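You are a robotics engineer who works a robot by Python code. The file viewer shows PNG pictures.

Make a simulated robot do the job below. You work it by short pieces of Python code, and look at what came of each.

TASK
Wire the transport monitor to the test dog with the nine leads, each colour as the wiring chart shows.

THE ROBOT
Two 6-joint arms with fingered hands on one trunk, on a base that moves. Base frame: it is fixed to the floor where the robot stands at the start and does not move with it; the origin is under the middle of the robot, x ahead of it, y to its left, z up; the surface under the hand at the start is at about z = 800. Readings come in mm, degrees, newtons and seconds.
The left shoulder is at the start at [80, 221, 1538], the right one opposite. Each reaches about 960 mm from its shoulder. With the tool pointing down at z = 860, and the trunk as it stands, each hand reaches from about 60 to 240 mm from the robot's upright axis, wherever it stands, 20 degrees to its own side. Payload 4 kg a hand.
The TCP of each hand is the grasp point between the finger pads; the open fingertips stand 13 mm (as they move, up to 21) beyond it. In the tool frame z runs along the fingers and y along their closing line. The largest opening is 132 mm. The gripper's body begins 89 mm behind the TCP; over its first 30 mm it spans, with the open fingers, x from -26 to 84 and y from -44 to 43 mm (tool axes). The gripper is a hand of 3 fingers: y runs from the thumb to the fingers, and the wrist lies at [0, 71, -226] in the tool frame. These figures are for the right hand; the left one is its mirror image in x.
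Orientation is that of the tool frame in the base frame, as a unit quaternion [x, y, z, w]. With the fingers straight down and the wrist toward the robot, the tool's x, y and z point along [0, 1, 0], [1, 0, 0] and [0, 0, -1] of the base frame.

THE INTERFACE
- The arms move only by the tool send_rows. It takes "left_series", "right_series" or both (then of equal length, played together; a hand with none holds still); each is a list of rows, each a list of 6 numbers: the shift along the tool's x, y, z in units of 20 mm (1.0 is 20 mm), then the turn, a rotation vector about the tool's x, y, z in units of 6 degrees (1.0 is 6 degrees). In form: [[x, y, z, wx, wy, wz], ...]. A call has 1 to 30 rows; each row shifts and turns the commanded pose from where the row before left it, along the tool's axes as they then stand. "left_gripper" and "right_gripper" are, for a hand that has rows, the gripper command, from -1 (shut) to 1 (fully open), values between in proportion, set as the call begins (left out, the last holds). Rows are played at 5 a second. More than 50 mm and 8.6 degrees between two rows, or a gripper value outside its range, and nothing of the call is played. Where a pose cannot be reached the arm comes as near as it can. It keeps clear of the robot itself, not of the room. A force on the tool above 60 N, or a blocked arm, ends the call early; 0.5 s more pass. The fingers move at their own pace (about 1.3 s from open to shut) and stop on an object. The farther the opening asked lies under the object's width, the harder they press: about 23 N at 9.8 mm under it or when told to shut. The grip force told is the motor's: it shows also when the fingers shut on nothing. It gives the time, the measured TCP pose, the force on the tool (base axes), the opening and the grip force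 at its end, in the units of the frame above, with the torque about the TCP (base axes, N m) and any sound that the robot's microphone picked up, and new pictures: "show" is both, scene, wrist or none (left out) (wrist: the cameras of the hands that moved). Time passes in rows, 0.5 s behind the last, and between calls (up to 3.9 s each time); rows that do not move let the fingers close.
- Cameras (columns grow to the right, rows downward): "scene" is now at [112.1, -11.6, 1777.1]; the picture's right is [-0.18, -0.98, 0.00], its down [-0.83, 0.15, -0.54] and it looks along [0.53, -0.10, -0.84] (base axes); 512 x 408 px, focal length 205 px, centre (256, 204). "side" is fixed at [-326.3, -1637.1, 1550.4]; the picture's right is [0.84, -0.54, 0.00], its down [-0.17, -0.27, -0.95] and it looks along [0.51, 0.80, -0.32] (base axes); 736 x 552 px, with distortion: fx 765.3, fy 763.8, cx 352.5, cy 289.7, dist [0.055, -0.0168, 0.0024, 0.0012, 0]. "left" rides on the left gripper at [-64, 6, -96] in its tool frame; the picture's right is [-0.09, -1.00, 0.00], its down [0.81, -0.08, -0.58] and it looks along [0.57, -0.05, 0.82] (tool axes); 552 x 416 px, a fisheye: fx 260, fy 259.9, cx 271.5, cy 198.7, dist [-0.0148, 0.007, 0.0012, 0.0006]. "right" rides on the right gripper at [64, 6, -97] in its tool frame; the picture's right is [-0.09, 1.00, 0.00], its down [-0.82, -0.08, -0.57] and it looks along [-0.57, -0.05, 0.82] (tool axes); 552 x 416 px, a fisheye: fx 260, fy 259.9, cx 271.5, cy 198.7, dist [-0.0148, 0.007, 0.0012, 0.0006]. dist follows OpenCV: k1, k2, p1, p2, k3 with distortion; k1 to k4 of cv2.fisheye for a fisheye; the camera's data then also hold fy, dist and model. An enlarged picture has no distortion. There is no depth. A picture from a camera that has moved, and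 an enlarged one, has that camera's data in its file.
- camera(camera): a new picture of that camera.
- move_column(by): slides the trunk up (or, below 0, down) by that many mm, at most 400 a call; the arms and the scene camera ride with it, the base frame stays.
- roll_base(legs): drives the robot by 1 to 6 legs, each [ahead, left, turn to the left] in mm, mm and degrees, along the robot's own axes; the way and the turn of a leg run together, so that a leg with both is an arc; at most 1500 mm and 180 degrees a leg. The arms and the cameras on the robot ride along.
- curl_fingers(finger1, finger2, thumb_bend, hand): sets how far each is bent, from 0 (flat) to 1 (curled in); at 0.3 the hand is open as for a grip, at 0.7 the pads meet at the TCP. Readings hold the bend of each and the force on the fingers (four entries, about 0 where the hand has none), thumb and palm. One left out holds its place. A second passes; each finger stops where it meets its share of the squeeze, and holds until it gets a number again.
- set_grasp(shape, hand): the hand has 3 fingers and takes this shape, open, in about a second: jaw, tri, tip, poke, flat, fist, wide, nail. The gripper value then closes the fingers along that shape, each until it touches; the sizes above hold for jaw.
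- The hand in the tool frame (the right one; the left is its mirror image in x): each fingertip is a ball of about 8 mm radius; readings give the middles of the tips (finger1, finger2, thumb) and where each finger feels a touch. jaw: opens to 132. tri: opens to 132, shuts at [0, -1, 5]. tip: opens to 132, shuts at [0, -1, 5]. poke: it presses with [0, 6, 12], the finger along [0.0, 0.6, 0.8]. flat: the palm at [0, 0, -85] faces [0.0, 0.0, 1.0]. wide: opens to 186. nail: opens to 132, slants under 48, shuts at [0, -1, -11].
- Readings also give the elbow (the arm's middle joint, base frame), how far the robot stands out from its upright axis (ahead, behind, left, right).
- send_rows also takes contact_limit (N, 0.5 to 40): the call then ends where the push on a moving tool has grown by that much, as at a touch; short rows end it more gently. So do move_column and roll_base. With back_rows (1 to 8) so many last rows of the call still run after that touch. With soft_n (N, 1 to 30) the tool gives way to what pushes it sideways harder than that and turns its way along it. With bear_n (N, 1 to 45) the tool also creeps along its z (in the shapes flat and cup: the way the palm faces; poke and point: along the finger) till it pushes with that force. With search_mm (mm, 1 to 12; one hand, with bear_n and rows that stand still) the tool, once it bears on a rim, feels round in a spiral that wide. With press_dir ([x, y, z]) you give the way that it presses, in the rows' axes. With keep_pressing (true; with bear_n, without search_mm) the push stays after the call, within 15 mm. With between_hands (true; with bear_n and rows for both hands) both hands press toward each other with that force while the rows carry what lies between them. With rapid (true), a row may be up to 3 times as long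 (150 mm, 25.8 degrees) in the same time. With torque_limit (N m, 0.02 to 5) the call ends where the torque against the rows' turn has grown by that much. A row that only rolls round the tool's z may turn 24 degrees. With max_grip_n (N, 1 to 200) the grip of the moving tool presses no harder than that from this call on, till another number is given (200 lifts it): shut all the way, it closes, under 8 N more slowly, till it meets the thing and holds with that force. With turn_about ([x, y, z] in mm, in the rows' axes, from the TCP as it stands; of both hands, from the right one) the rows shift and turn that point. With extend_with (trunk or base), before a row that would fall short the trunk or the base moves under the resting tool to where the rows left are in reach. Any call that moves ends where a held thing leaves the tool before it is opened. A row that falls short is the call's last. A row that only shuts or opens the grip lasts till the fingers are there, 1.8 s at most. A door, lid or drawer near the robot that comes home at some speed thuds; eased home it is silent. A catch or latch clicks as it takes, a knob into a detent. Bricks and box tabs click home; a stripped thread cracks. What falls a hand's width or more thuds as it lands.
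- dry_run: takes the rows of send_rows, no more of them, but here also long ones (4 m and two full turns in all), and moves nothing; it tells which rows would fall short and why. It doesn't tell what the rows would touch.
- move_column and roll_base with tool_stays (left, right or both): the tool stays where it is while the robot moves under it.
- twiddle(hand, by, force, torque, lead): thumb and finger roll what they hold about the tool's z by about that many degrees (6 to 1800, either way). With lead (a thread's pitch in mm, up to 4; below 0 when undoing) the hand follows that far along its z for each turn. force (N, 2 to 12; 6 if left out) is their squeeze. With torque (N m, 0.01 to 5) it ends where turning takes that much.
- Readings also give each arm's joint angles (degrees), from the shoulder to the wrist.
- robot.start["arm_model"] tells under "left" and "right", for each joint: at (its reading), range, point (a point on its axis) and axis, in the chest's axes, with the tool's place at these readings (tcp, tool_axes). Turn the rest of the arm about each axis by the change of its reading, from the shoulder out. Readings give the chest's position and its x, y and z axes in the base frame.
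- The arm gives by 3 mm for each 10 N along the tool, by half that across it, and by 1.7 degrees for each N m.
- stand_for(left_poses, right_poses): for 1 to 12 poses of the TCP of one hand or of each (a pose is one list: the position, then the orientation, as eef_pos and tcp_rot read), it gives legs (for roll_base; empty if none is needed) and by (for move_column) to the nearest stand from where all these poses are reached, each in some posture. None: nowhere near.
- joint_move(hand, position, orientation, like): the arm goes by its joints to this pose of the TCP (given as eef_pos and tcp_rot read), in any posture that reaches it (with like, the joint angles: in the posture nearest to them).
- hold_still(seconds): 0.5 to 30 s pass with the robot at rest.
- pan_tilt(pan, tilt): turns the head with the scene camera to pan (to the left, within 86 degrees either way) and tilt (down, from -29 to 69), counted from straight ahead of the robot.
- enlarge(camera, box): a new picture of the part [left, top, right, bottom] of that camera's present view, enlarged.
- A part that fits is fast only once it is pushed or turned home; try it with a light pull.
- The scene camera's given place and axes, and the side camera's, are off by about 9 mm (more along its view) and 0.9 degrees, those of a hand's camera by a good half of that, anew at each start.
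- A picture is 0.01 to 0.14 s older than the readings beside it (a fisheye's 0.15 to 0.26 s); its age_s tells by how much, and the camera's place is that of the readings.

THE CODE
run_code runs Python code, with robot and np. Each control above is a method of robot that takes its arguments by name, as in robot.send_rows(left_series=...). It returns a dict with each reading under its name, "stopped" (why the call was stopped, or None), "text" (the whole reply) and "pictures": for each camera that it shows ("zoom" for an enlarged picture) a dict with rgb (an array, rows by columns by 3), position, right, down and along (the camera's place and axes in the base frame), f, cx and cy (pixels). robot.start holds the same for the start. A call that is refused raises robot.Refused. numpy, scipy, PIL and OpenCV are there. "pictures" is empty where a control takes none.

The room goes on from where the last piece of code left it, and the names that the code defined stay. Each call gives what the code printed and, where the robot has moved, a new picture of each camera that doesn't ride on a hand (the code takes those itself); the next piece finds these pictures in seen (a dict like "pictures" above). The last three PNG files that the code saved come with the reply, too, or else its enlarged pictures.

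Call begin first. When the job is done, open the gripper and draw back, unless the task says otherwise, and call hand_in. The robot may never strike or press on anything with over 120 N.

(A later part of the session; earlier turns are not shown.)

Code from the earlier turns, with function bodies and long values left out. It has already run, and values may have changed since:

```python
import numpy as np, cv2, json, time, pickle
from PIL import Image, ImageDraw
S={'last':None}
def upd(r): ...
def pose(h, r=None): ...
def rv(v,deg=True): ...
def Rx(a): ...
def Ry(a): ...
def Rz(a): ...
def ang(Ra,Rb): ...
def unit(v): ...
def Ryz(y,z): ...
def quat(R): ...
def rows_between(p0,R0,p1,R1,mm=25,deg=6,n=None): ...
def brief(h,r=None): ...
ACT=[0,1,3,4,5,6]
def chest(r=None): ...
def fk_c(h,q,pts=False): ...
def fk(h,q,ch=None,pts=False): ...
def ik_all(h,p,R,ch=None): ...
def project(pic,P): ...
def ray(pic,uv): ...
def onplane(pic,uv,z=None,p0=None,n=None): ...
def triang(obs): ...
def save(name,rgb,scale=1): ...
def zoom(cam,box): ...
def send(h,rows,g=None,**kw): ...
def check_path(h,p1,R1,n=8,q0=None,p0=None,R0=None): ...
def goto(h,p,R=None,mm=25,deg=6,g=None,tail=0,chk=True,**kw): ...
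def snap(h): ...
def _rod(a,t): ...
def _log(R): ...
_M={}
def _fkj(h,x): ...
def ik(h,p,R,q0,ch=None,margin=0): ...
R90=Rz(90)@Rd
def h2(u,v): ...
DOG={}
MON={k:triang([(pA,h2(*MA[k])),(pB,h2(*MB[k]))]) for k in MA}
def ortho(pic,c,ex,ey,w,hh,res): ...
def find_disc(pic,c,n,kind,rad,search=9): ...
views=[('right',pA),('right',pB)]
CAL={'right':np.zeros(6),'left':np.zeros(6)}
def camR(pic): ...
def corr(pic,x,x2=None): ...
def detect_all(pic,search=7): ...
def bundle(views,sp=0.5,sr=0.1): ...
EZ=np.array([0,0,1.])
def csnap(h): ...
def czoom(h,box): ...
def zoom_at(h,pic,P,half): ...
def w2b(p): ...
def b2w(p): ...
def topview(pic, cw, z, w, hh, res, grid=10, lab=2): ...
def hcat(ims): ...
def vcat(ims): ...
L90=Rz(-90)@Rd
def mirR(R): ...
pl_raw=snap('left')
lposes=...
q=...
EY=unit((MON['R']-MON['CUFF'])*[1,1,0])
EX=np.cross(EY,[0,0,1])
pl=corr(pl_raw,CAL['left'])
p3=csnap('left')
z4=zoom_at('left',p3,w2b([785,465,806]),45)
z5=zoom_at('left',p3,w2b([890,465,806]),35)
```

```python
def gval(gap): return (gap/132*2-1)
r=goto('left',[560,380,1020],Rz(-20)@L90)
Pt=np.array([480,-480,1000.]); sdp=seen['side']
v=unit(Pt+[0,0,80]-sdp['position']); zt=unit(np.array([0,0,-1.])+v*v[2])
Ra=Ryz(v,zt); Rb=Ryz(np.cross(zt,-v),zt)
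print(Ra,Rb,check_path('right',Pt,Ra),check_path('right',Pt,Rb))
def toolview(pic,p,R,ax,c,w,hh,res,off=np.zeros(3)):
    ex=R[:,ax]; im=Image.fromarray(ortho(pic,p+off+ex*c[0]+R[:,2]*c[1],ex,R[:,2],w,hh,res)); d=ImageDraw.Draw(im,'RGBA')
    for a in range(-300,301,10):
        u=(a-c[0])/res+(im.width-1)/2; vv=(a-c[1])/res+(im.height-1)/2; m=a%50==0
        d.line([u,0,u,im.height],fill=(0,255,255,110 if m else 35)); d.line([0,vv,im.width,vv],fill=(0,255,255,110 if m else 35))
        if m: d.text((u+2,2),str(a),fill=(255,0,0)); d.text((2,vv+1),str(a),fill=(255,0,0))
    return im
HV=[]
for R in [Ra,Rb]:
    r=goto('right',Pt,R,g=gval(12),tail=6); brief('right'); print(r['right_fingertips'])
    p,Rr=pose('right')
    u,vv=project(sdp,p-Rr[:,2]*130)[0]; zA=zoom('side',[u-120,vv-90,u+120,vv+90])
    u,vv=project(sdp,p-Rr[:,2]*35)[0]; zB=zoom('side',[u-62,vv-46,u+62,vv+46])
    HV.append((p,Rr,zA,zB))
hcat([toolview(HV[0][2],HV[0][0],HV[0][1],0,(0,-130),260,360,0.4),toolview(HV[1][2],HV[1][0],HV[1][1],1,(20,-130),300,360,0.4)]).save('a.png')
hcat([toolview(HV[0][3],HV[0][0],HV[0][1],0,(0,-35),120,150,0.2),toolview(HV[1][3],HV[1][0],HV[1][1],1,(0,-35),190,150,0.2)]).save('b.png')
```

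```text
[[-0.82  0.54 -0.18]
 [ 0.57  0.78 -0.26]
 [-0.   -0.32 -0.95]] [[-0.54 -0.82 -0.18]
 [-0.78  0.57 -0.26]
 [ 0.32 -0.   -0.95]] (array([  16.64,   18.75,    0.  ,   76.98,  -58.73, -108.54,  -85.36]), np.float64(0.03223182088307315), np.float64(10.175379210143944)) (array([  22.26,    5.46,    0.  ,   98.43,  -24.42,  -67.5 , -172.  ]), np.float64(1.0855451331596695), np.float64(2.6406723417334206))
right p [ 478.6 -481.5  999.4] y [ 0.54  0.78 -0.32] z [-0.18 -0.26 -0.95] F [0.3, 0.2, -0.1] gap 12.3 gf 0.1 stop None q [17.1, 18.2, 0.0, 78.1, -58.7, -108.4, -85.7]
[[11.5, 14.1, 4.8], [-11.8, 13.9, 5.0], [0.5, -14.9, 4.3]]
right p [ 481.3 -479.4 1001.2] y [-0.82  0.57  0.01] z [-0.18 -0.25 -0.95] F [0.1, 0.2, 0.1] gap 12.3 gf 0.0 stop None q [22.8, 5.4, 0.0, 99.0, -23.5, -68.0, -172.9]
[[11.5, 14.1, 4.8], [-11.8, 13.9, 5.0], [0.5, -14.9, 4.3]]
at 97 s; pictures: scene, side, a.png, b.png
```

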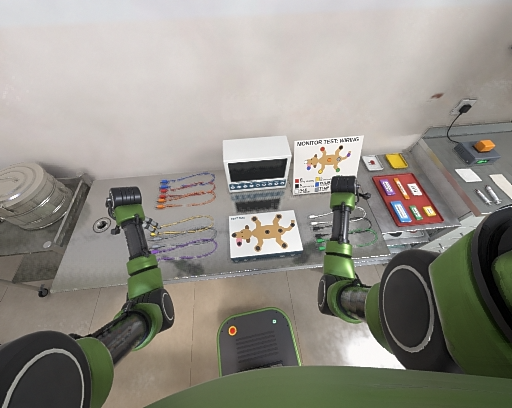

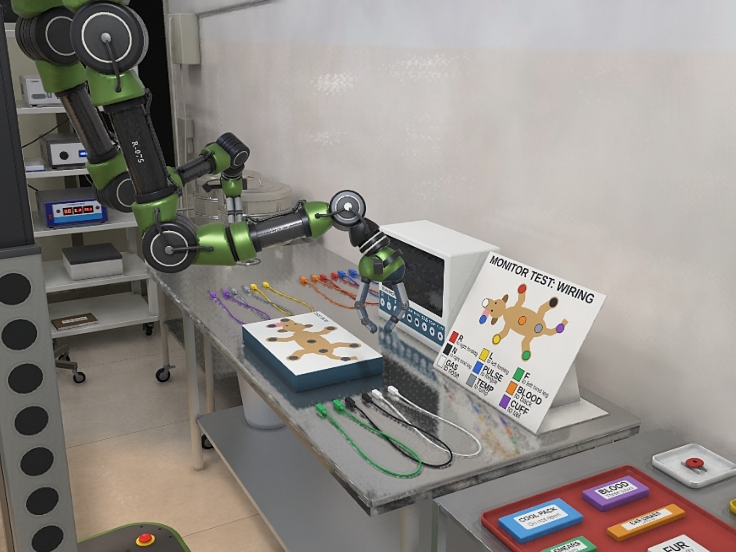

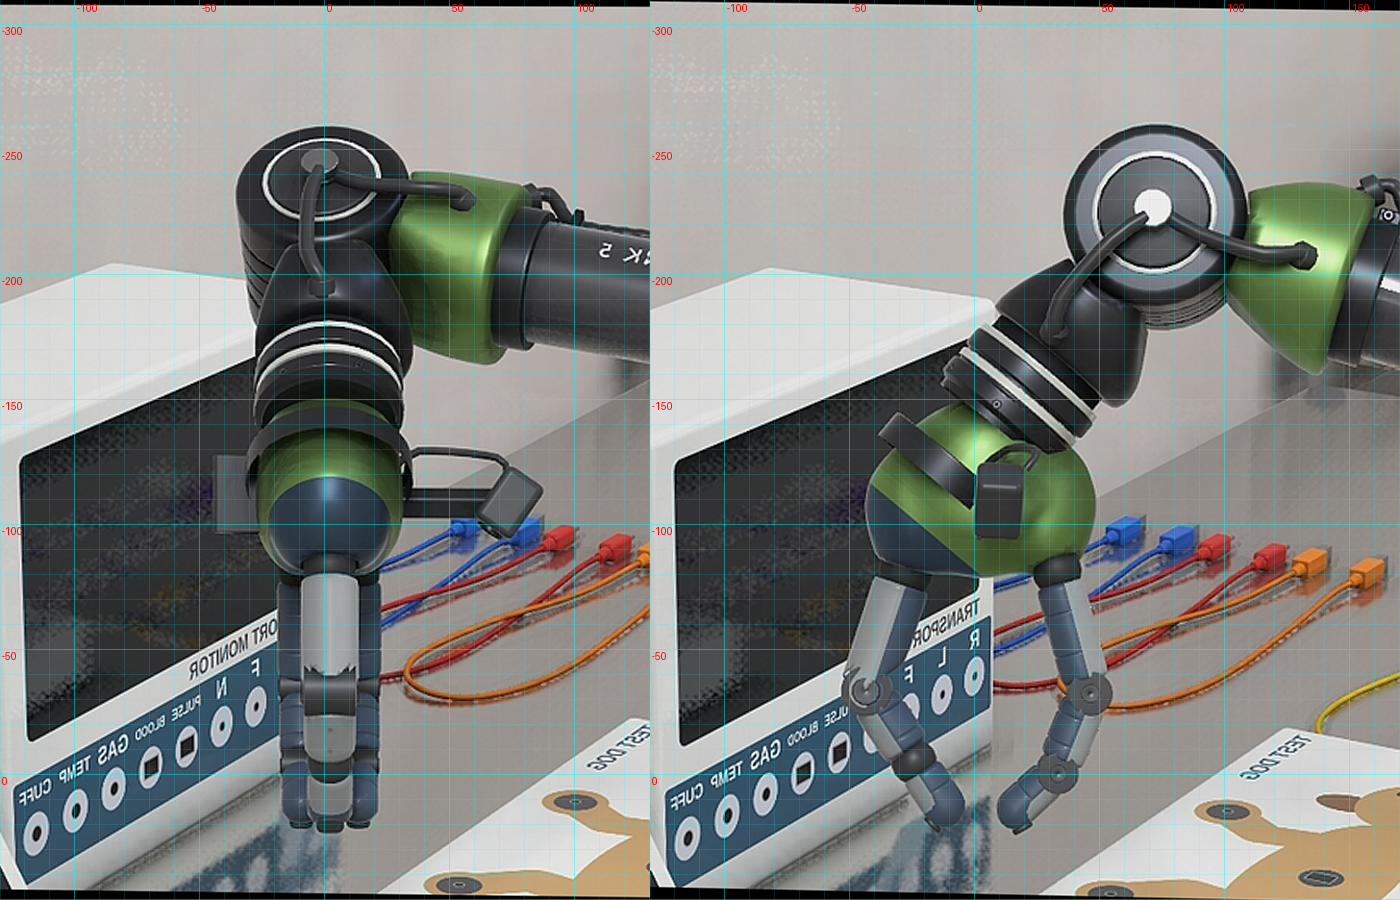

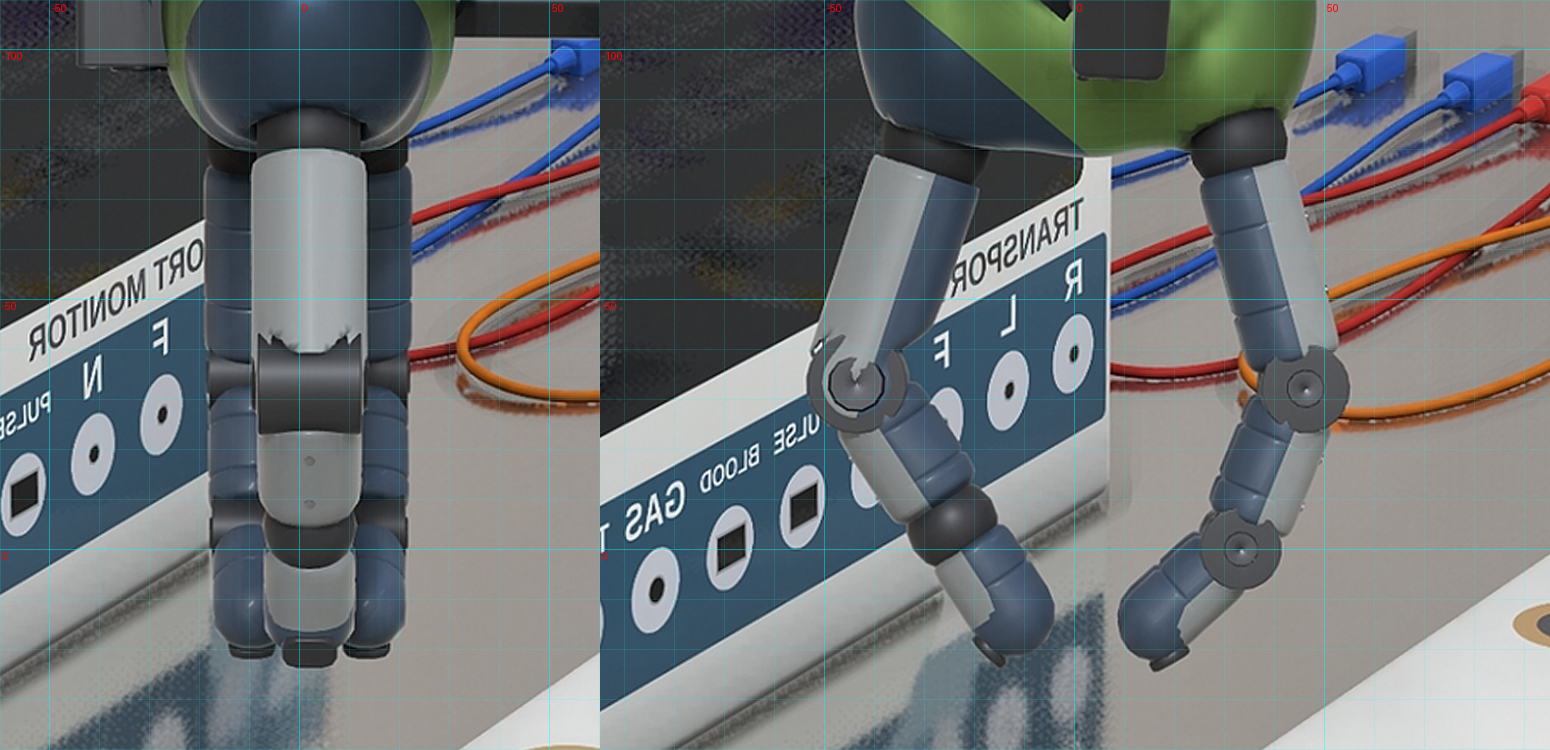

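```python
sc=seen['scene']; sd=seen['side']
zz=zoom('scene',[190,230,330,380]); save('a.png',zz['rgb'],1.5)
for z in [200,250,300,350]: print(z,onplane(sc,(260,307),z),onplane(sc,(218,340),z),onplane(sc,(300,340),z))
print('estop',triang([(sc,(232,331)),(sd,(145,539))]))
pr=corr(views[3][1],CAL['right'])
im=Image.fromarray(ortho(pr,w2b([808,-85,920]),-EY,-EZ,400,300,0.5)); im.save('b.png')
hcat([topview(corr(views[7][1],CAL['right']),(600,-250),798,900,600,1.0,20,5)]).save('c.png')
print(b2w(onplane(sc,(50,293),798)),b2w(onplane(sc,(94,178),798)),b2w(onplane(sd,(371,508),798)),b2w(onplane(sd,(640,418),798)),b2w(onplane(sd,(146,264),798)))
```

```text
200 [268.33 -71.72 200.  ] [130.34 228.99 200.  ] [  35.71 -287.48  200.  ]
250 [263.3  -69.89 250.  ] [129.67 221.28 250.  ] [  38.05 -278.81  250.  ]
300 [258.26 -68.06 300.  ] [129.01 213.57 300.  ] [  40.39 -270.15  300.  ]
350 [253.22 -66.24 350.  ] [128.35 205.86 350.  ] [  42.73 -261.48  350.  ]
estop [152.66 133.   245.24]
[353.76 889.1  798.  ] [1017.66  913.1   798.  ] [ 347.13 -711.03  798.  ] [ 980.49 -688.94  798.  ] [343.92 850.62 798.  ]
at 97 s; pictures: a.png, b.png, c.png
```

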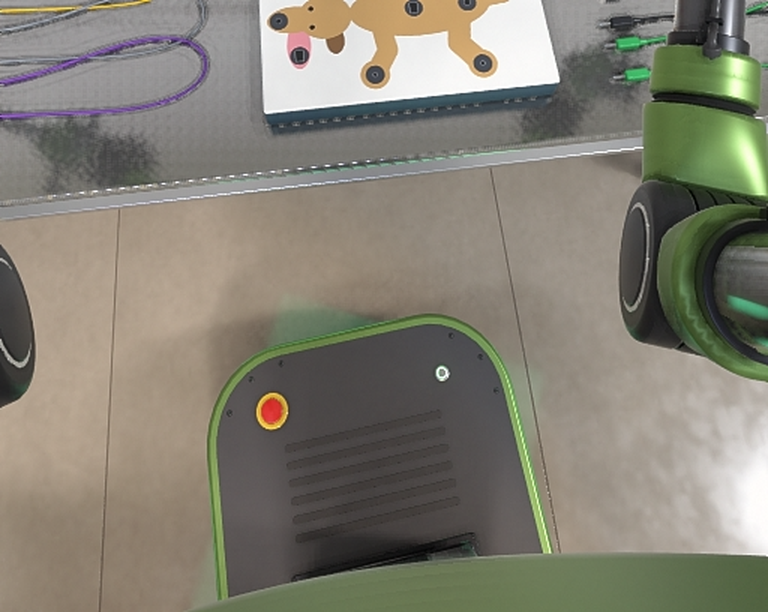

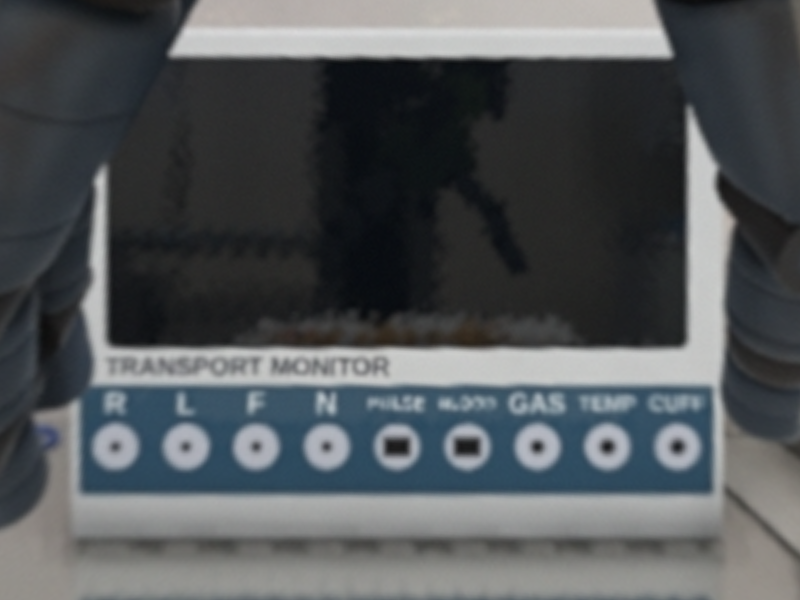

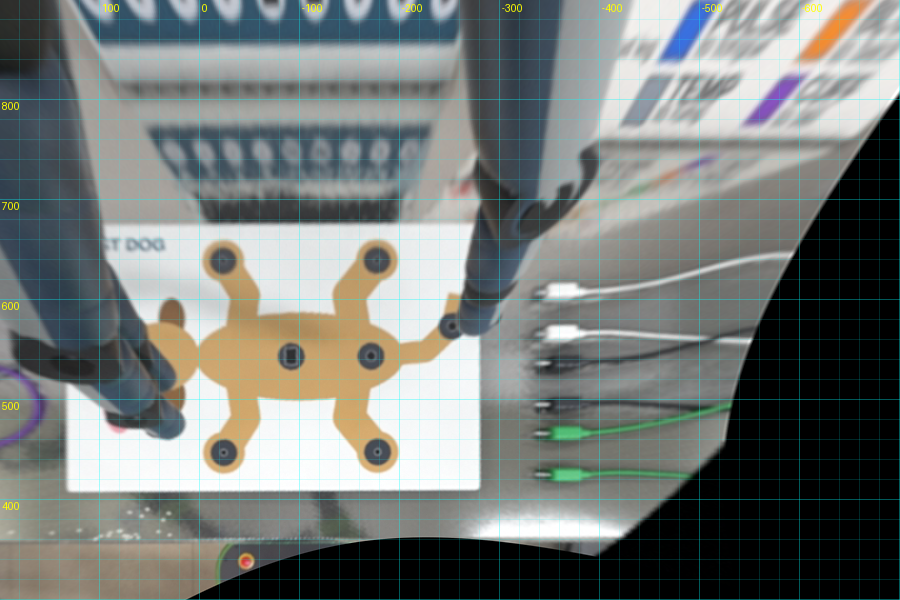

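```python
r=goto('right',[480,-480,1000],Rz(-20)@Ra,tail=2)
p,Rr=pose('right')
u,vv=project(sdp,p-Rr[:,2]*110)[0]; zA=zoom('side',[u-70,vv-55,u+70,vv+55]); save('a.png',zA['rgb'],1.3)
p,Rr=pose('left')
u,vv=project(sdp,p-Rr[:,2]*110)[0]; zA=zoom('side',[u-62,vv-46,u+62,vv+46]); save('b.png',zA['rgb'],1.3)
```

```text
Traceback (most recent call last):
  File "code23", line 2, in <module>
    r=goto('right',[480,-480,1000],Rz(-20)@Ra,tail=2)
Exception: path check: err 25.2 jump 10.3 q [  19.57   24.51    0.     67.13  -53.83 -115.    -72.47]
at 97 s; pictures: none, as the robot has not moved
```

```python
r=goto('right',[480,-480,1000],Rz(35)@Ra,tail=2)
p,Rr=pose('right')
u,vv=project(sdp,p-Rr[:,2]*110)[0]; zA=zoom('side',[u-70,vv-55,u+70,vv+55]); save('a.png',zA['rgb'],1.3)
p,Rr=pose('left')
u,vv=project(sdp,p-Rr[:,2]*110)[0]; zA=zoom('side',[u-62,vv-46,u+62,vv+46]); save('b.png',zA['rgb'],1.3)
```

```text
at 100 s; pictures: scene, side, a.png, b.png
```

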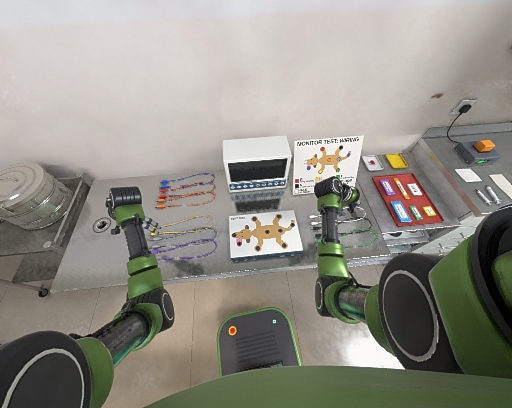

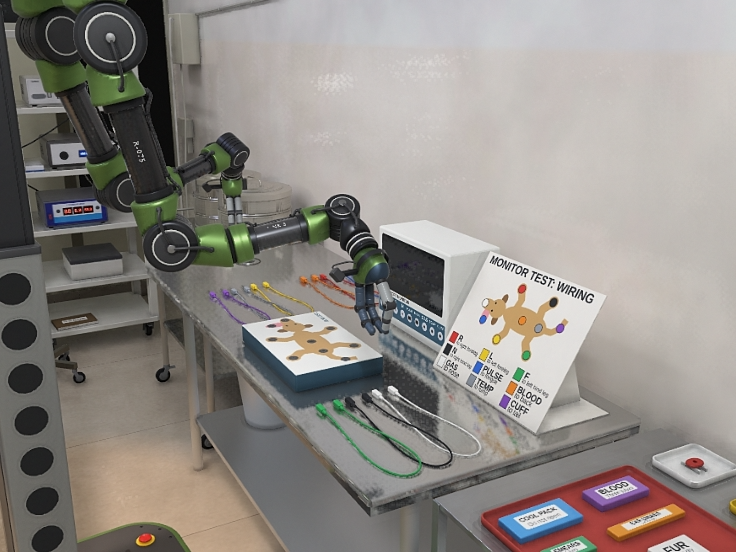

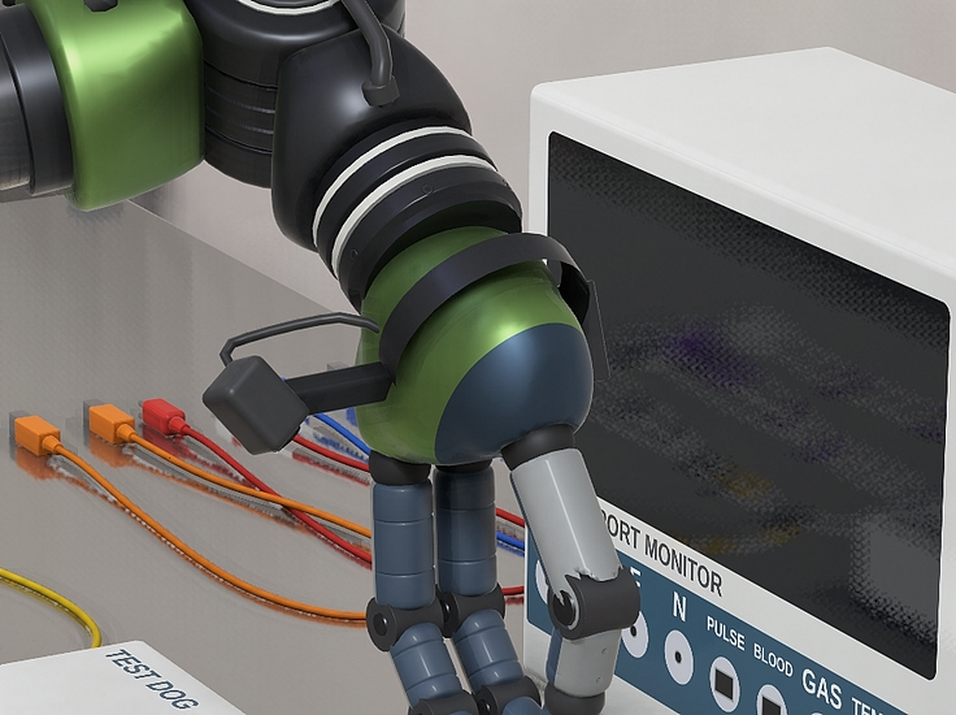

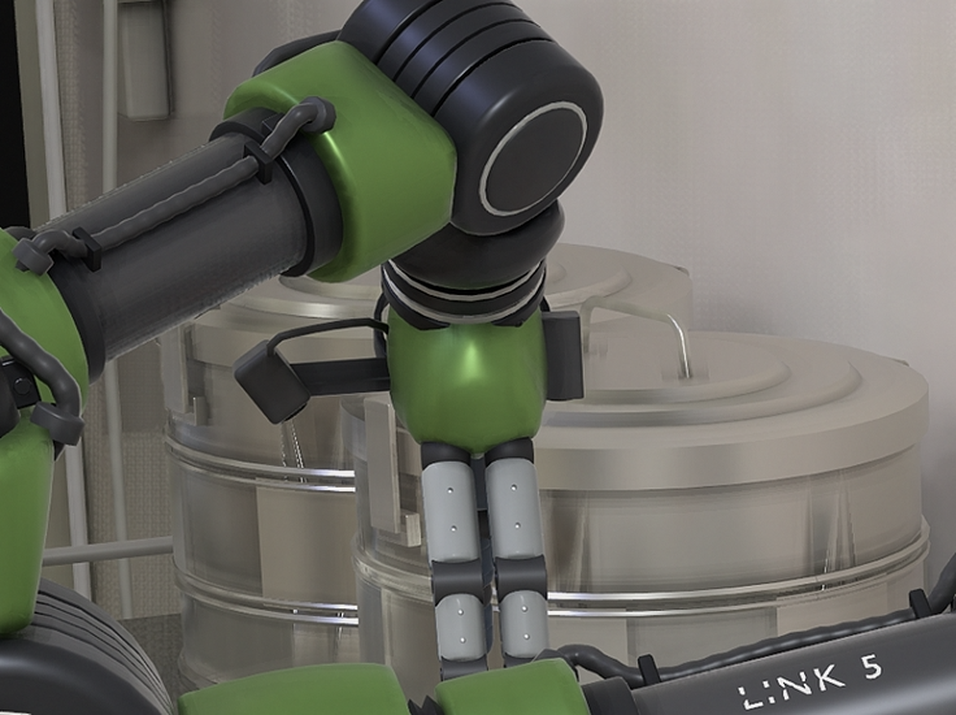

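```python
lib = r'''
TZ=798.0
def plugR(a,b):
    a=unit(a); b=np.array(b,float); b=unit(b-a*(a@b)); return np.c_[a,np.cross(b,a),b]   # plug axes: pin, side, top
def grip_rel(h,th=12,s0=22,h0=9.8):
    # tool pose in the plug frame (origin: middle of the body's front face)
    t=np.radians(th); z=np.array([np.sin(t),0,-np.cos(t)]); x=np.array([-np.cos(t),0,-np.sin(t)])
    if h=='left': x=-x
    return np.array([-s0-4.5*np.sin(t),0,h0]), np.c_[x,np.cross(z,x),z]
def tool_for(Pp,Rp,rel): return np.array(Pp)+Rp@rel[0], Rp@rel[1]
def ch_at(x,y,hd,z): return np.array([x+3,y,z]),Rz(hd)
BOXES=[((358,-700,0),(975,860,798)),((414,-255,0),(634,85,843.5)),((808,-245,0),(975,75,1056)),((975,-2000,0),(1200,2000,3000))]
def chart_dist(pw):
    # leaning board
    n=unit([-0.85,0,0.53]); u=np.array([0.53,0,0.85]); d=pw-np.array([760,0,798]); 
    s=np.clip(d@u,0,370); y=np.clip(pw[1],-660,-270); q=np.array([760,0,798])+u*s; q[1]=y
    return np.linalg.norm(pw-q)
def room_dist(P):
    pw=b2w(P); ds=[np.linalg.norm(np.maximum(0,np.maximum(np.array(a)-pw,pw-np.array(b)))) for a,b in BOXES]
    return min(min(ds),chart_dist(pw))
def arm_clear(h,q,ch):
    c,C=ch; p,R,J,P=_fkj(h,np.array(q)[ACT]); P=P@C.T+c
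    el,wr=P[2],P[4]; sh=P[1]
    out=[room_dist(el)-68]+[room_dist(el+(wr-el)*t)-r for t,r in [(0.25,58),(0.5,45),(0.8,42),(1,42)]]+[room_dist(sh+(el-sh)*0.7)-60]
    return min(out)
def jmargin(h,q):
    x=np.array(q)[ACT]; rg=_M[h]['rng'].copy(); rg[2,0]=25
    return min(np.min(np.minimum(x-rg[:,0],rg[:,1]-x)), abs(x[4])-10)
def seed(h): return [0,10,0,80,-35,-70,-100]
def eval_stand(h,poses,st,verbose=False):
    ch=ch_at(*st); m=1e9;cl=1e9
    for p,R in poses:
        best=None
        for s in ([0,10,0,80,-35,-70,-100],[0,10,0,80,-70,-70,0],[0,10,0,80,30,-70,130]):
            q,e=ik(h,p,R,s,ch)
            if e<1 and q[5]<0:
                best=q;break
        if best is None:
            if verbose: print('  unreachable',b2w(p)); continue
            return -99,-99
        m=min(m,jmargin(h,best)); cl=min(cl,arm_clear(h,best,ch))
        if verbose: print('  ',b2w(p),np.round(best[ACT]),round(jmargin(h,best)),round(arm_clear(h,best,ch)))
    return m,cl
'''
open('lib7.py','w').write(lib); exec(lib)
rel=grip_rel('right')
def pickpose(x,y,yaw=0,h='right'): return tool_for(w2b([x,y,804]),plugR(Rz(yaw)@EY,EZ),grip_rel(h))
def monpose(k,roll=0,h='right'): return tool_for(MON[k],plugR(EX,rv(EX*roll)@EZ),grip_rel(h))
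def dogpose(k,yaw=0,h='right'): return tool_for(DOG[k],plugR(-EZ,Rz(yaw)@(-EX)),grip_rel(h))
for st in [(0,0,0,1538),(0,0,0,1400),(40,0,-5,1400),(40,150,-5,1400)]:
    print(st)
    eval_stand('right',[pickpose(427,-340),pickpose(605,-340),monpose('R'),monpose('PULSE'),monpose('CUFF'),dogpose('F'),dogpose('N'),dogpose('N',45),dogpose('GAS'),dogpose('R',-20)],st,True)
```

```text
(0, 0, 0, 1538)
   [ 427.   -362.94  813.8 ] [ 42.  -5.  80.  40. -53. 129.] 43 195
   [ 605.   -362.94  813.8 ] [ 29.  23.  43.  41. -39. 134.] 18 195
  unreachable [785.38  56.6  857.69]
  unreachable [785.29 -83.94 857.75]
  unreachable [ 785.38 -224.04  857.74]
   [ 435.22 -169.3   866.32] [ 18. -22.  68. 110. -57. -38.] 43 142
   [ 591.24 -169.16  866.11] [ 10.  -0.  50. 114. -51. -38.] 25 40
  unreachable [ 594.11 -176.09  866.11]
  unreachable [512.74  63.08 866.46]
   [591.63 -40.65 866.14] [ -30.    9.   38. -156.  -36. -100.] 8 46
(0, 0, 0, 1400)
   [ 427.   -362.94  813.8 ] [ 42.  -9. 107.  33. -72. 144.] 28 195
   [ 605.   -362.94  813.8 ] [ 29.  15.  79.  27. -62. 154.] 18 173
  unreachable [785.38  56.6  857.69]
  unreachable [785.29 -83.94 857.75]
   [ 785.38 -224.04  857.74] [ -0.  56.  16. -44. -71. -66.] -9 31
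   [ 435.22 -169.3   866.32] [ 17. -35. 104.  95. -52. -12.] 31 142
   [ 591.24 -169.16  866.11] [ 10. -14.  90.  90. -45.  -1.] 35 40
   [ 594.11 -176.09  866.11] [  28.   10.   65.   76. -106.  -11.] 9 73
   [512.74  63.08 866.46] [ -42.  -12.   89. -120.   -7. -141.] -3 91
   [591.63 -40.65 866.14] [ -30.   -7.   84. -101.  -14. -158.] 4 46
(40, 0, -5, 1400)
   [ 427.   -362.94  813.8 ] [ 39. -12. 109.  33. -73. 143.] 29 195
   [ 605.   -362.94  813.8 ] [ 25.  12.  83.  27. -63. 154.] 18 169
  unreachable [785.38  56.6  857.69]
  unreachable [785.29 -83.94 857.75]
   [ 785.38 -224.04  857.74] [ -6.  44.  38. -42. -79. -73.] 13 31
   [ 435.22 -169.3   866.32] [ 13. -38. 105.  96. -53. -14.] 28 142
   [ 591.24 -169.16  866.11] [  5. -17.  93.  90. -45.  -2.] 35 40
   [ 594.11 -176.09  866.11] [  24.    7.   69.   76. -106.  -10.] 9 73
   [512.74  63.08 866.46] [ -51.  -14.   91. -110.  -10. -150.] 0 91
   [591.63 -40.65 866.14] [ -38.   -9.   86.  -99.  -17. -160.] 7 46
(40, 150, -5, 1400)
   [ 427.   -362.94  813.8 ] [ 54.   6.  90.  38. -81. 130.] 34 194
   [ 605.   -362.94  813.8 ] [ 39.  28.  60.  35. -64. 137.] 35 178
  unreachable [785.38  56.6  857.69]
   [785.29 -83.94 857.75] [ -5.  49.  29. -43. -75. -70.] 4 31
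   [ 785.38 -224.04  857.74] [  8.  51.  25. -43. -66. -79.] 0 31
   [ 435.22 -169.3   866.32] [ 58. -24.  98.  79. -95.  -9.] 20 142
   [ 591.24 -169.16  866.11] [ 33.  -7.  85.  84. -72.  -2.] 43 40
  unreachable [ 594.11 -176.09  866.11]
   [512.74  63.08 866.46] [-18. -25.  99. 104. -23. -11.] 13 91
   [591.63 -40.65 866.14] [ -8. -16.  92. 108. -13. -13.] 3 46
at 100 s; pictures: none, as the robot has not moved
```

```python
for q in ([20,-10,0,135,0,-60,-120],[20,0,0,140,0,-50,-120],[30,10,0,135,0,-60,-140]):
    p,R,P=fk('left',q,pts=True); print(q,p,R[:,2],P[[3,5]])
ims=[]
for pan,tilt in [(80,40),(-80,40)]:
    r=upd(robot.pan_tilt(pan=pan,tilt=tilt)); ims.append(r['pictures']['scene']['rgb'])
    if pan>0: scL=r['pictures']['scene']
    else: scR=r['pictures']['scene']
save('a.png',hcat(ims),1.5)
r=upd(robot.pan_tilt(pan=-10,tilt=57))
for st in [(40,0,-5,1300),(40,100,-5,1300),(40,200,-5,1300),(40,200,-5,1250)]:
    print(st)
    eval_stand('right',[pickpose(427,-340),pickpose(605,-340),monpose('R'),monpose('PULSE'),monpose('CUFF'),dogpose('F'),dogpose('N'),dogpose('GAS'),dogpose('R',-10)],st,True)
```

```text
[20, -10, 0, 135, 0, -60, -120] [ 530.57  300.65 1195.08] [ 0.72 -0.33 -0.61] [[  52.24  210.25 1162.55]
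 [ 335.68  313.28 1328.23]]
[20, 0, 0, 140, 0, -50, -120] [ 579.49  318.32 1356.54] [ 0.91 -0.26 -0.32] [[ 113.97  232.72 1163.56]
 [ 347.47  317.51 1401.65]]
[30, 10, 0, 135, 0, -60, -140] [ 575.73  439.49 1346.84] [ 0.83  0.   -0.56] [[ 167.04  270.96 1175.97]
 [ 363.43  384.21 1434.83]]
(40, 0, -5, 1300)
   [ 427.   -362.94  813.8 ] [ 39.  -9. 124.  32. -87. 152.] 20 177
   [ 605.   -362.94  813.8 ] [ 25.  14.  98.  25. -78. 162.] 10 113
  unreachable [785.38  56.6  857.69]
   [785.29 -83.94 857.75] [-18.  49.  45. -42. -97. -72.] 18 31
   [ 785.38 -224.04  857.74] [ -6.  42.  58. -41. -93. -85.] 22 31
   [ 435.22 -169.3   866.32] [ 13. -44. 125.  85. -53.   4.] 22 142
   [ 591.24 -169.16  866.11] [  5. -20. 112.  75. -47.  20.] 35 40
   [512.74  63.08 866.46] [-51. -17. 110. -38. -16. 136.] 6 91
   [591.19 -42.3  866.14] [-31. -15. 109.  -1. -13.  99.] 3 45
(40, 100, -5, 1300)
   [ 427.   -362.94  813.8 ] [ 50.   3. 112.  36. -92. 144.] 23 166
   [ 605.   -362.94  813.8 ] [ 34.  22.  85.  30. -79. 152.] 20 109
   [785.38  56.6  857.69] [-21.  57.  30. -41. -93. -65.] 5 48
   [785.29 -83.94 857.75] [-10.  45.  53. -41. -93. -81.] 22 31
   [ 785.38 -224.04  857.74] [  3.  44.  56. -39. -86. -91.] 29 31
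   [ 435.22 -169.3   866.32] [ 49. -34. 121.  81. -89.   5.] 26 142
   [ 591.24 -169.16  866.11] [ 25. -14. 108.  78. -67.  16.] 39 40
   [512.74  63.08 866.46] [-31. -26. 117.  42. -14.  55.] 4 91
   [591.19 -42.3  866.14] [-10. -19. 112.  59. -24.  38.] 14 45
(40, 200, -5, 1300)
   [ 427.   -362.94  813.8 ] [ 57.  15.  96.  39. -94. 136.] 21 162
   [ 605.   -362.94  813.8 ] [ 42.  34.  67.  34. -77. 141.] 31 129
   [785.38  56.6  857.69] [-13.  50.  45. -42. -93. -76.] 20 48
   [785.29 -83.94 857.75] [ -1.  45.  53. -40. -88. -87.] 27 31
   [ 785.38 -224.04  857.74] [ 12.  49.  46. -38. -78. -95.] 21 31
   [ 435.22 -169.3   866.32] [  63.  -20.  113.   81. -104.    8.] 11 142
   [ 591.24 -169.16  866.11] [ 39.  -5. 100.  80. -81.  14.] 34 40
   [512.74  63.08 866.46] [ -3. -29. 119.  76. -38.  19.] 28 91
   [591.19 -42.3  866.14] [ 12. -18. 111.  73. -44.  22.] 34 45
(40, 200, -5, 1250)
   [ 427.   -362.94  813.8 ] [  57.   17.  101.   39. -100.  141.] 15 133
   [ 605.   -362.94  813.8 ] [ 42.  35.  73.  33. -83. 146.] 26 97
   [785.38  56.6  857.69] [-13.  50.  52. -42. -99. -81.] 16 48
   [785.29 -83.94 857.75] [ -1.  47.  59. -40. -93. -92.] 22 31
   [ 785.38 -224.04  857.74] [  12.   50.   53.  -37.  -84. -100.] 28 31
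   [ 435.22 -169.3   866.32] [  63.  -20.  121.   83. -105.   17.] 10 142
   [ 591.24 -169.16  866.11] [ 39.  -5. 108.  79. -82.  22.] 33 40
   [512.74  63.08 866.46] [ -3. -30. 127.  66. -41.  31.] 20 91
   [591.19 -42.3  866.14] [ 12. -18. 119.  65. -47.  33.] 28 45
at 107 s; pictures: scene, side, a.png
```

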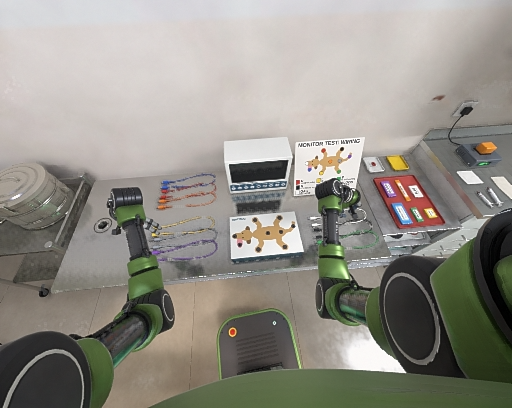

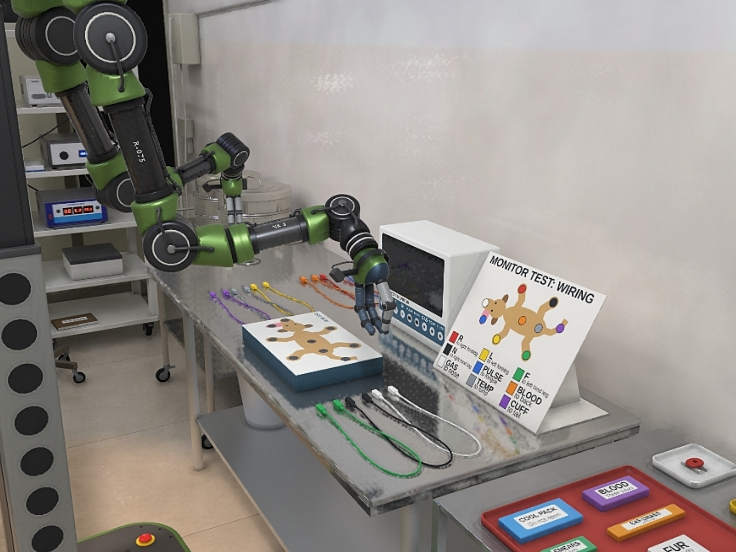

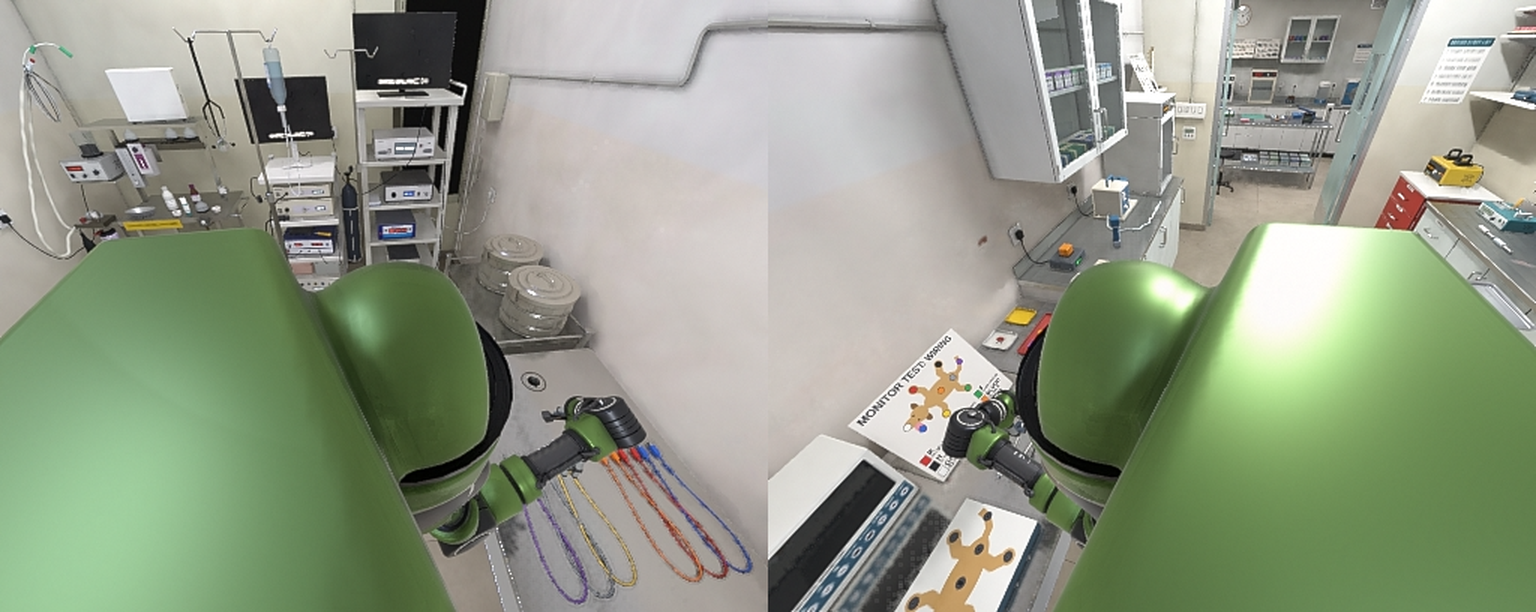

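```python
lib = r'''
def jmove(h,q):
    p,R=fk(h,q)
    return upd(robot.joint_move(hand=h,position=p.tolist(),orientation=quat(R),like=[float(x) for x in q]))
def qnow(h): return np.array(S['last'][h+'_joint angles'],float)
def base(): return np.array(S['last']['robot x, y, heading'],float)
def drive_to(x,y,hd,**kw):
    b=base(); d=Rz(-b[2])@np.array([x-b[0],y-b[1],0]); legs=[]
    if np.hypot(d[0],d[1])>3: legs.append([float(d[0]),float(d[1]),0.])
    if abs(hd-b[2])>0.7: legs.append([0.,0.,float(hd-b[2])])
    if legs:
        r=upd(robot.roll_base(legs=legs,**kw)); print('base',r['robot x, y, heading'],r['stopped'])
def column_to(z,**kw):
    d=z-S['last']['chest position'][2]
    if abs(d)>5:
        r=upd(robot.move_column(by=float(d),**kw)); print('chest',r['chest position'],r['stopped'])
'''
open('lib8.py','w').write(lib); exec(lib)
r=jmove('left',[45,10,0,138,0,-60,-140]); brief('left')
q=[10,10,0,135,20,-70,100]
print(fk('right',q))
r=goto('right',[480,-430,1150],Rz(45)@R90); brief('right')
column_to(1400)
print(S['last']['text'])
```

```text
left p [ 494.7  554.1 1369.8] y [-0.12 -0.82 -0.56] z [ 0.82  0.24 -0.52] F [0.4, 0.1, -0.5] gap 131.5 gf 0.1 stop None q [45.3, 10.0, 0.0, 139.0, 0.3, -61.1, -140.1]
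(array([ 617.59, -330.05, 1351.79]), array([[ 0.27, -0.57,  0.78],
       [-0.33, -0.81, -0.48],
       [ 0.91, -0.13, -0.4 ]]))
right p [ 480.1 -431.1 1148.8] y [-0.71  0.71  0.  ] z [ 0.    0.01 -1.  ] F [-0.3, -0.3, -0.7] gap 12.3 gf 0.1 stop None q [24.9, 10.0, 0.0, 122.1, -12.6, -93.6, -164.9]
chest [2.8, 1.0, 1400.7] None
clock: 114.5
left_eef_pos: [495.6, 553.6, 1233.1]
left_tcp_rot: [0.851, -0.189, 0.43, -0.234]
left_wrist_force: [1.1, 0.0, 0.0]
left_ft_torque: [0.02, 0.03, 0.03]
left_finger_gap: 131.5
left_grasp_force: 0.1
left_shape: jaw
left_bend: [0.3, 0.3, 0.3]
left_finger forces: [0.0, 0.0, 0.0, 0.0, 0.0, 0.1]
left_fingertips: [[-12.1, 74.3, 4.7], [11.7, 72.9, 4.7], [-0.2, -74.7, 4.3]]
left_joint angles: [45.4, 9.8, 0.0, 138.9, 0.4, -60.7, -140.1]
left_elbow: [148.4, 293.8, 1040.2]
right_eef_pos: [480.4, -430.9, 1014.3]
right_tcp_rot: [-0.383, 0.924, 0.001, 0.003]
right_wrist_force: [0.4, -0.1, -0.7]
right_ft_torque: [-0.01, -0.05, 0.0]
right_finger_gap: 12.3
right_grasp_force: 0.2
right_shape: jaw
right_bend: [0.66, 0.66, 0.66]
right_finger forces: [0.0, 0.0, 0.1, 0.0, 0.0, 0.0]
right_fingertips: [[11.5, 14.1, 4.8], [-11.8, 13.9, 5.0], [0.5, -14.9, 4.3]]
right_joint angles: [24.8, 10.0, 0.0, 122.1, -12.6, -93.6, -164.7]
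right_elbow: [172.2, -261.8, 1041.2]
trunk travel left (down, up): [-654.0, 186.0]
robot x, y, heading: [1.4, 2.1, -0.2]
stands out: [529.0, 290.0, 632.0, 495.0]
chest position: [2.8, 1.0, 1400.7]
chest axes: [[1.0, 0.0, -0.0017], [0.0, 1.0, -0.0002], [0.0017, 0.0002, 1.0]]
head pan, tilt: [-10.0, 56.9]
at 115 s; pictures: scene, side
```

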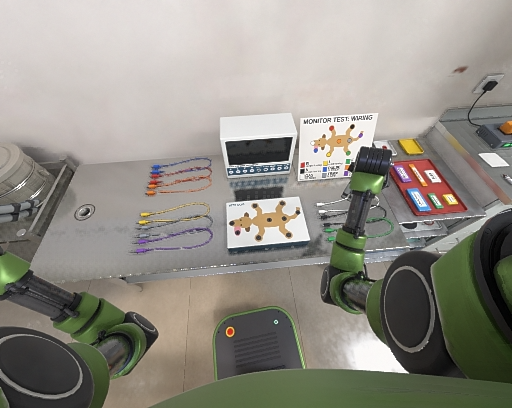

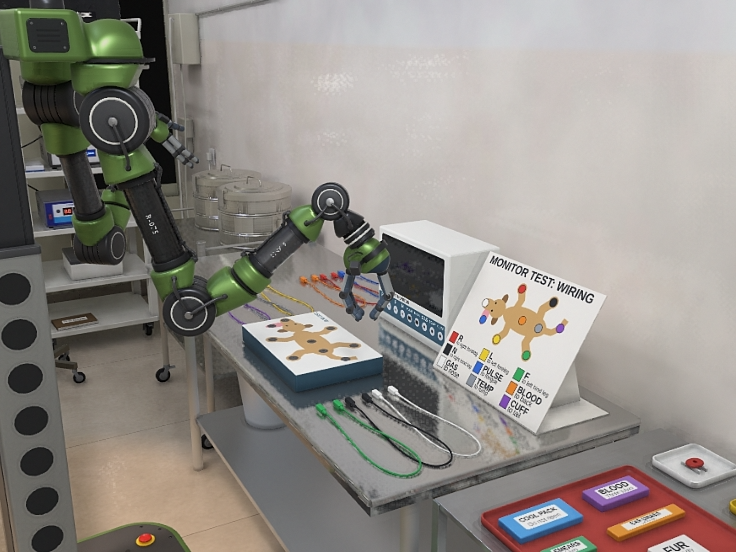

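```python
HD=float(np.degrees(np.arctan2(EX[1],EX[0]))); print(HD)
def stand(wx,wy,z): 
    p=w2b([wx,wy,0]); return (p[0],p[1],HD,z)
for st in [stand(30,-300,1400),stand(30,-400,1400),stand(30,-400,1300),stand(30,-450,1300)]:
    print(st)
    eval_stand('right',[pickpose(427,-340),pickpose(495,-340),pickpose(605,-340)],st,True)
st=stand(30,200,1300)
eval_stand('right',[pickpose(450,468),pickpose(630,485),pickpose(750,478),pickpose(820,478)],st,True)
```

```text
-5.036284424520548
(np.float64(3.5481997017867863), np.float64(-301.47538917609216), -5.036284424520548, 1400)
   [ 427.   -362.94  813.8 ] [ -24.  -17.  114.   -8.  -56. -149.] 23 194
   [ 495.   -362.94  813.8 ] [ -20.   -7.  105.   -4.  -57. -155.] 17 192
   [ 605.   -362.94  813.8 ] [ -15.    9.   87.   -1.  -55. -161.] 11 191
(np.float64(-5.230460105415339), np.float64(-401.0893195874027), -5.036284424520548, 1400)
   [ 427.   -362.94  813.8 ] [ -41.   -8.  106.  -20.  -61. -131.] 41 194
   [ 495.   -362.94  813.8 ] [ -34.   -0.   98.  -15.  -59. -138.] 34 193
   [ 605.   -362.94  813.8 ] [ -26.   15.   79.  -10.  -54. -146.] 26 194
(np.float64(-5.230460105415339), np.float64(-401.0893195874027), -5.036284424520548, 1300)
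   [ 427.   -362.94  813.8 ] [ -41.   -6.  121.  -18.  -77. -137.] 26 175
   [ 495.   -362.94  813.8 ] [ -34.    2.  112.  -13.  -75. -143.] 29 150
   [ 605.   -362.94  813.8 ] [ -26.   16.   94.   -9.  -70. -149.] 23 123
(np.float64(-9.619790009016397), np.float64(-450.89628479305793), -5.036284424520548, 1300)
   [ 427.   -362.94  813.8 ] [ -47.   -1.  115.  -21.  -79. -132.] 32 169
   [ 495.   -362.94  813.8 ] [ -40.    7.  107.  -17.  -76. -137.] 35 144
   [ 605.   -362.94  813.8 ] [ -32.   20.   88.  -12.  -69. -144.] 28 128
   [450.   445.06 813.8 ] [ -57.   20.   88.  -28.  -77. -120.] 38 157
   [630.   462.06 813.8 ] [ -44.   43.   50.  -23.  -58. -125.] 25 183
  unreachable [750.   455.06 813.8 ]
  unreachable [820.   455.06 813.8 ]
at 115 s; pictures: none, as the robot has not moved
```

```python
st=stand(30,-330,1340)
drive_to(st[0],st[1],st[2],tool_stays='right')
column_to(st[3],tool_stays='right')
brief('right')
P,R=pickpose(605,-340)
r=goto('right',P+[0,0,70],R,g=gval(22),tail=3); brief('right')
p1=csnap('right'); save('a.png',p1['rgb'],2)
dd=detect_all(p1)
for k,d in dd.items(): print(k,b2w(d['P'])-b2w((DOG if k[0]=='d' else MON)[k[1:]]))
z1=zoom_at('right',p1,w2b([595,-350,804]),60)
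topview(z1,(595,-350),804,90,90,0.1,5).save('b.png')
```

```text
base [-4.7, -331.7, -5.0] None
chest [4.1, -329.5, 1357.8] None
right p [ 480.3 -429.8 1013.1] y [-0.71  0.7   0.  ] z [ 0.  0. -1.] F [0.5, 0.3, 0.0] gap 12.3 gf 0.0 stop None q [-30.8, 17.6, 0.0, 120.2, -41.8, -114.9, -135.5]
right p [ 570.3 -415.   881.6] y [-1.    0.09  0.01] z [ 0.01  0.21 -0.98] F [-0.7, -0.2, 0.6] gap 21.8 gf 0.1 stop None q [-18.3, 12.5, 0.0, 101.3, -3.2, -72.6, -157.2]
dN [-0.21 -0.24  0.  ]
at 127 s; pictures: scene, side, a.png, b.png
```

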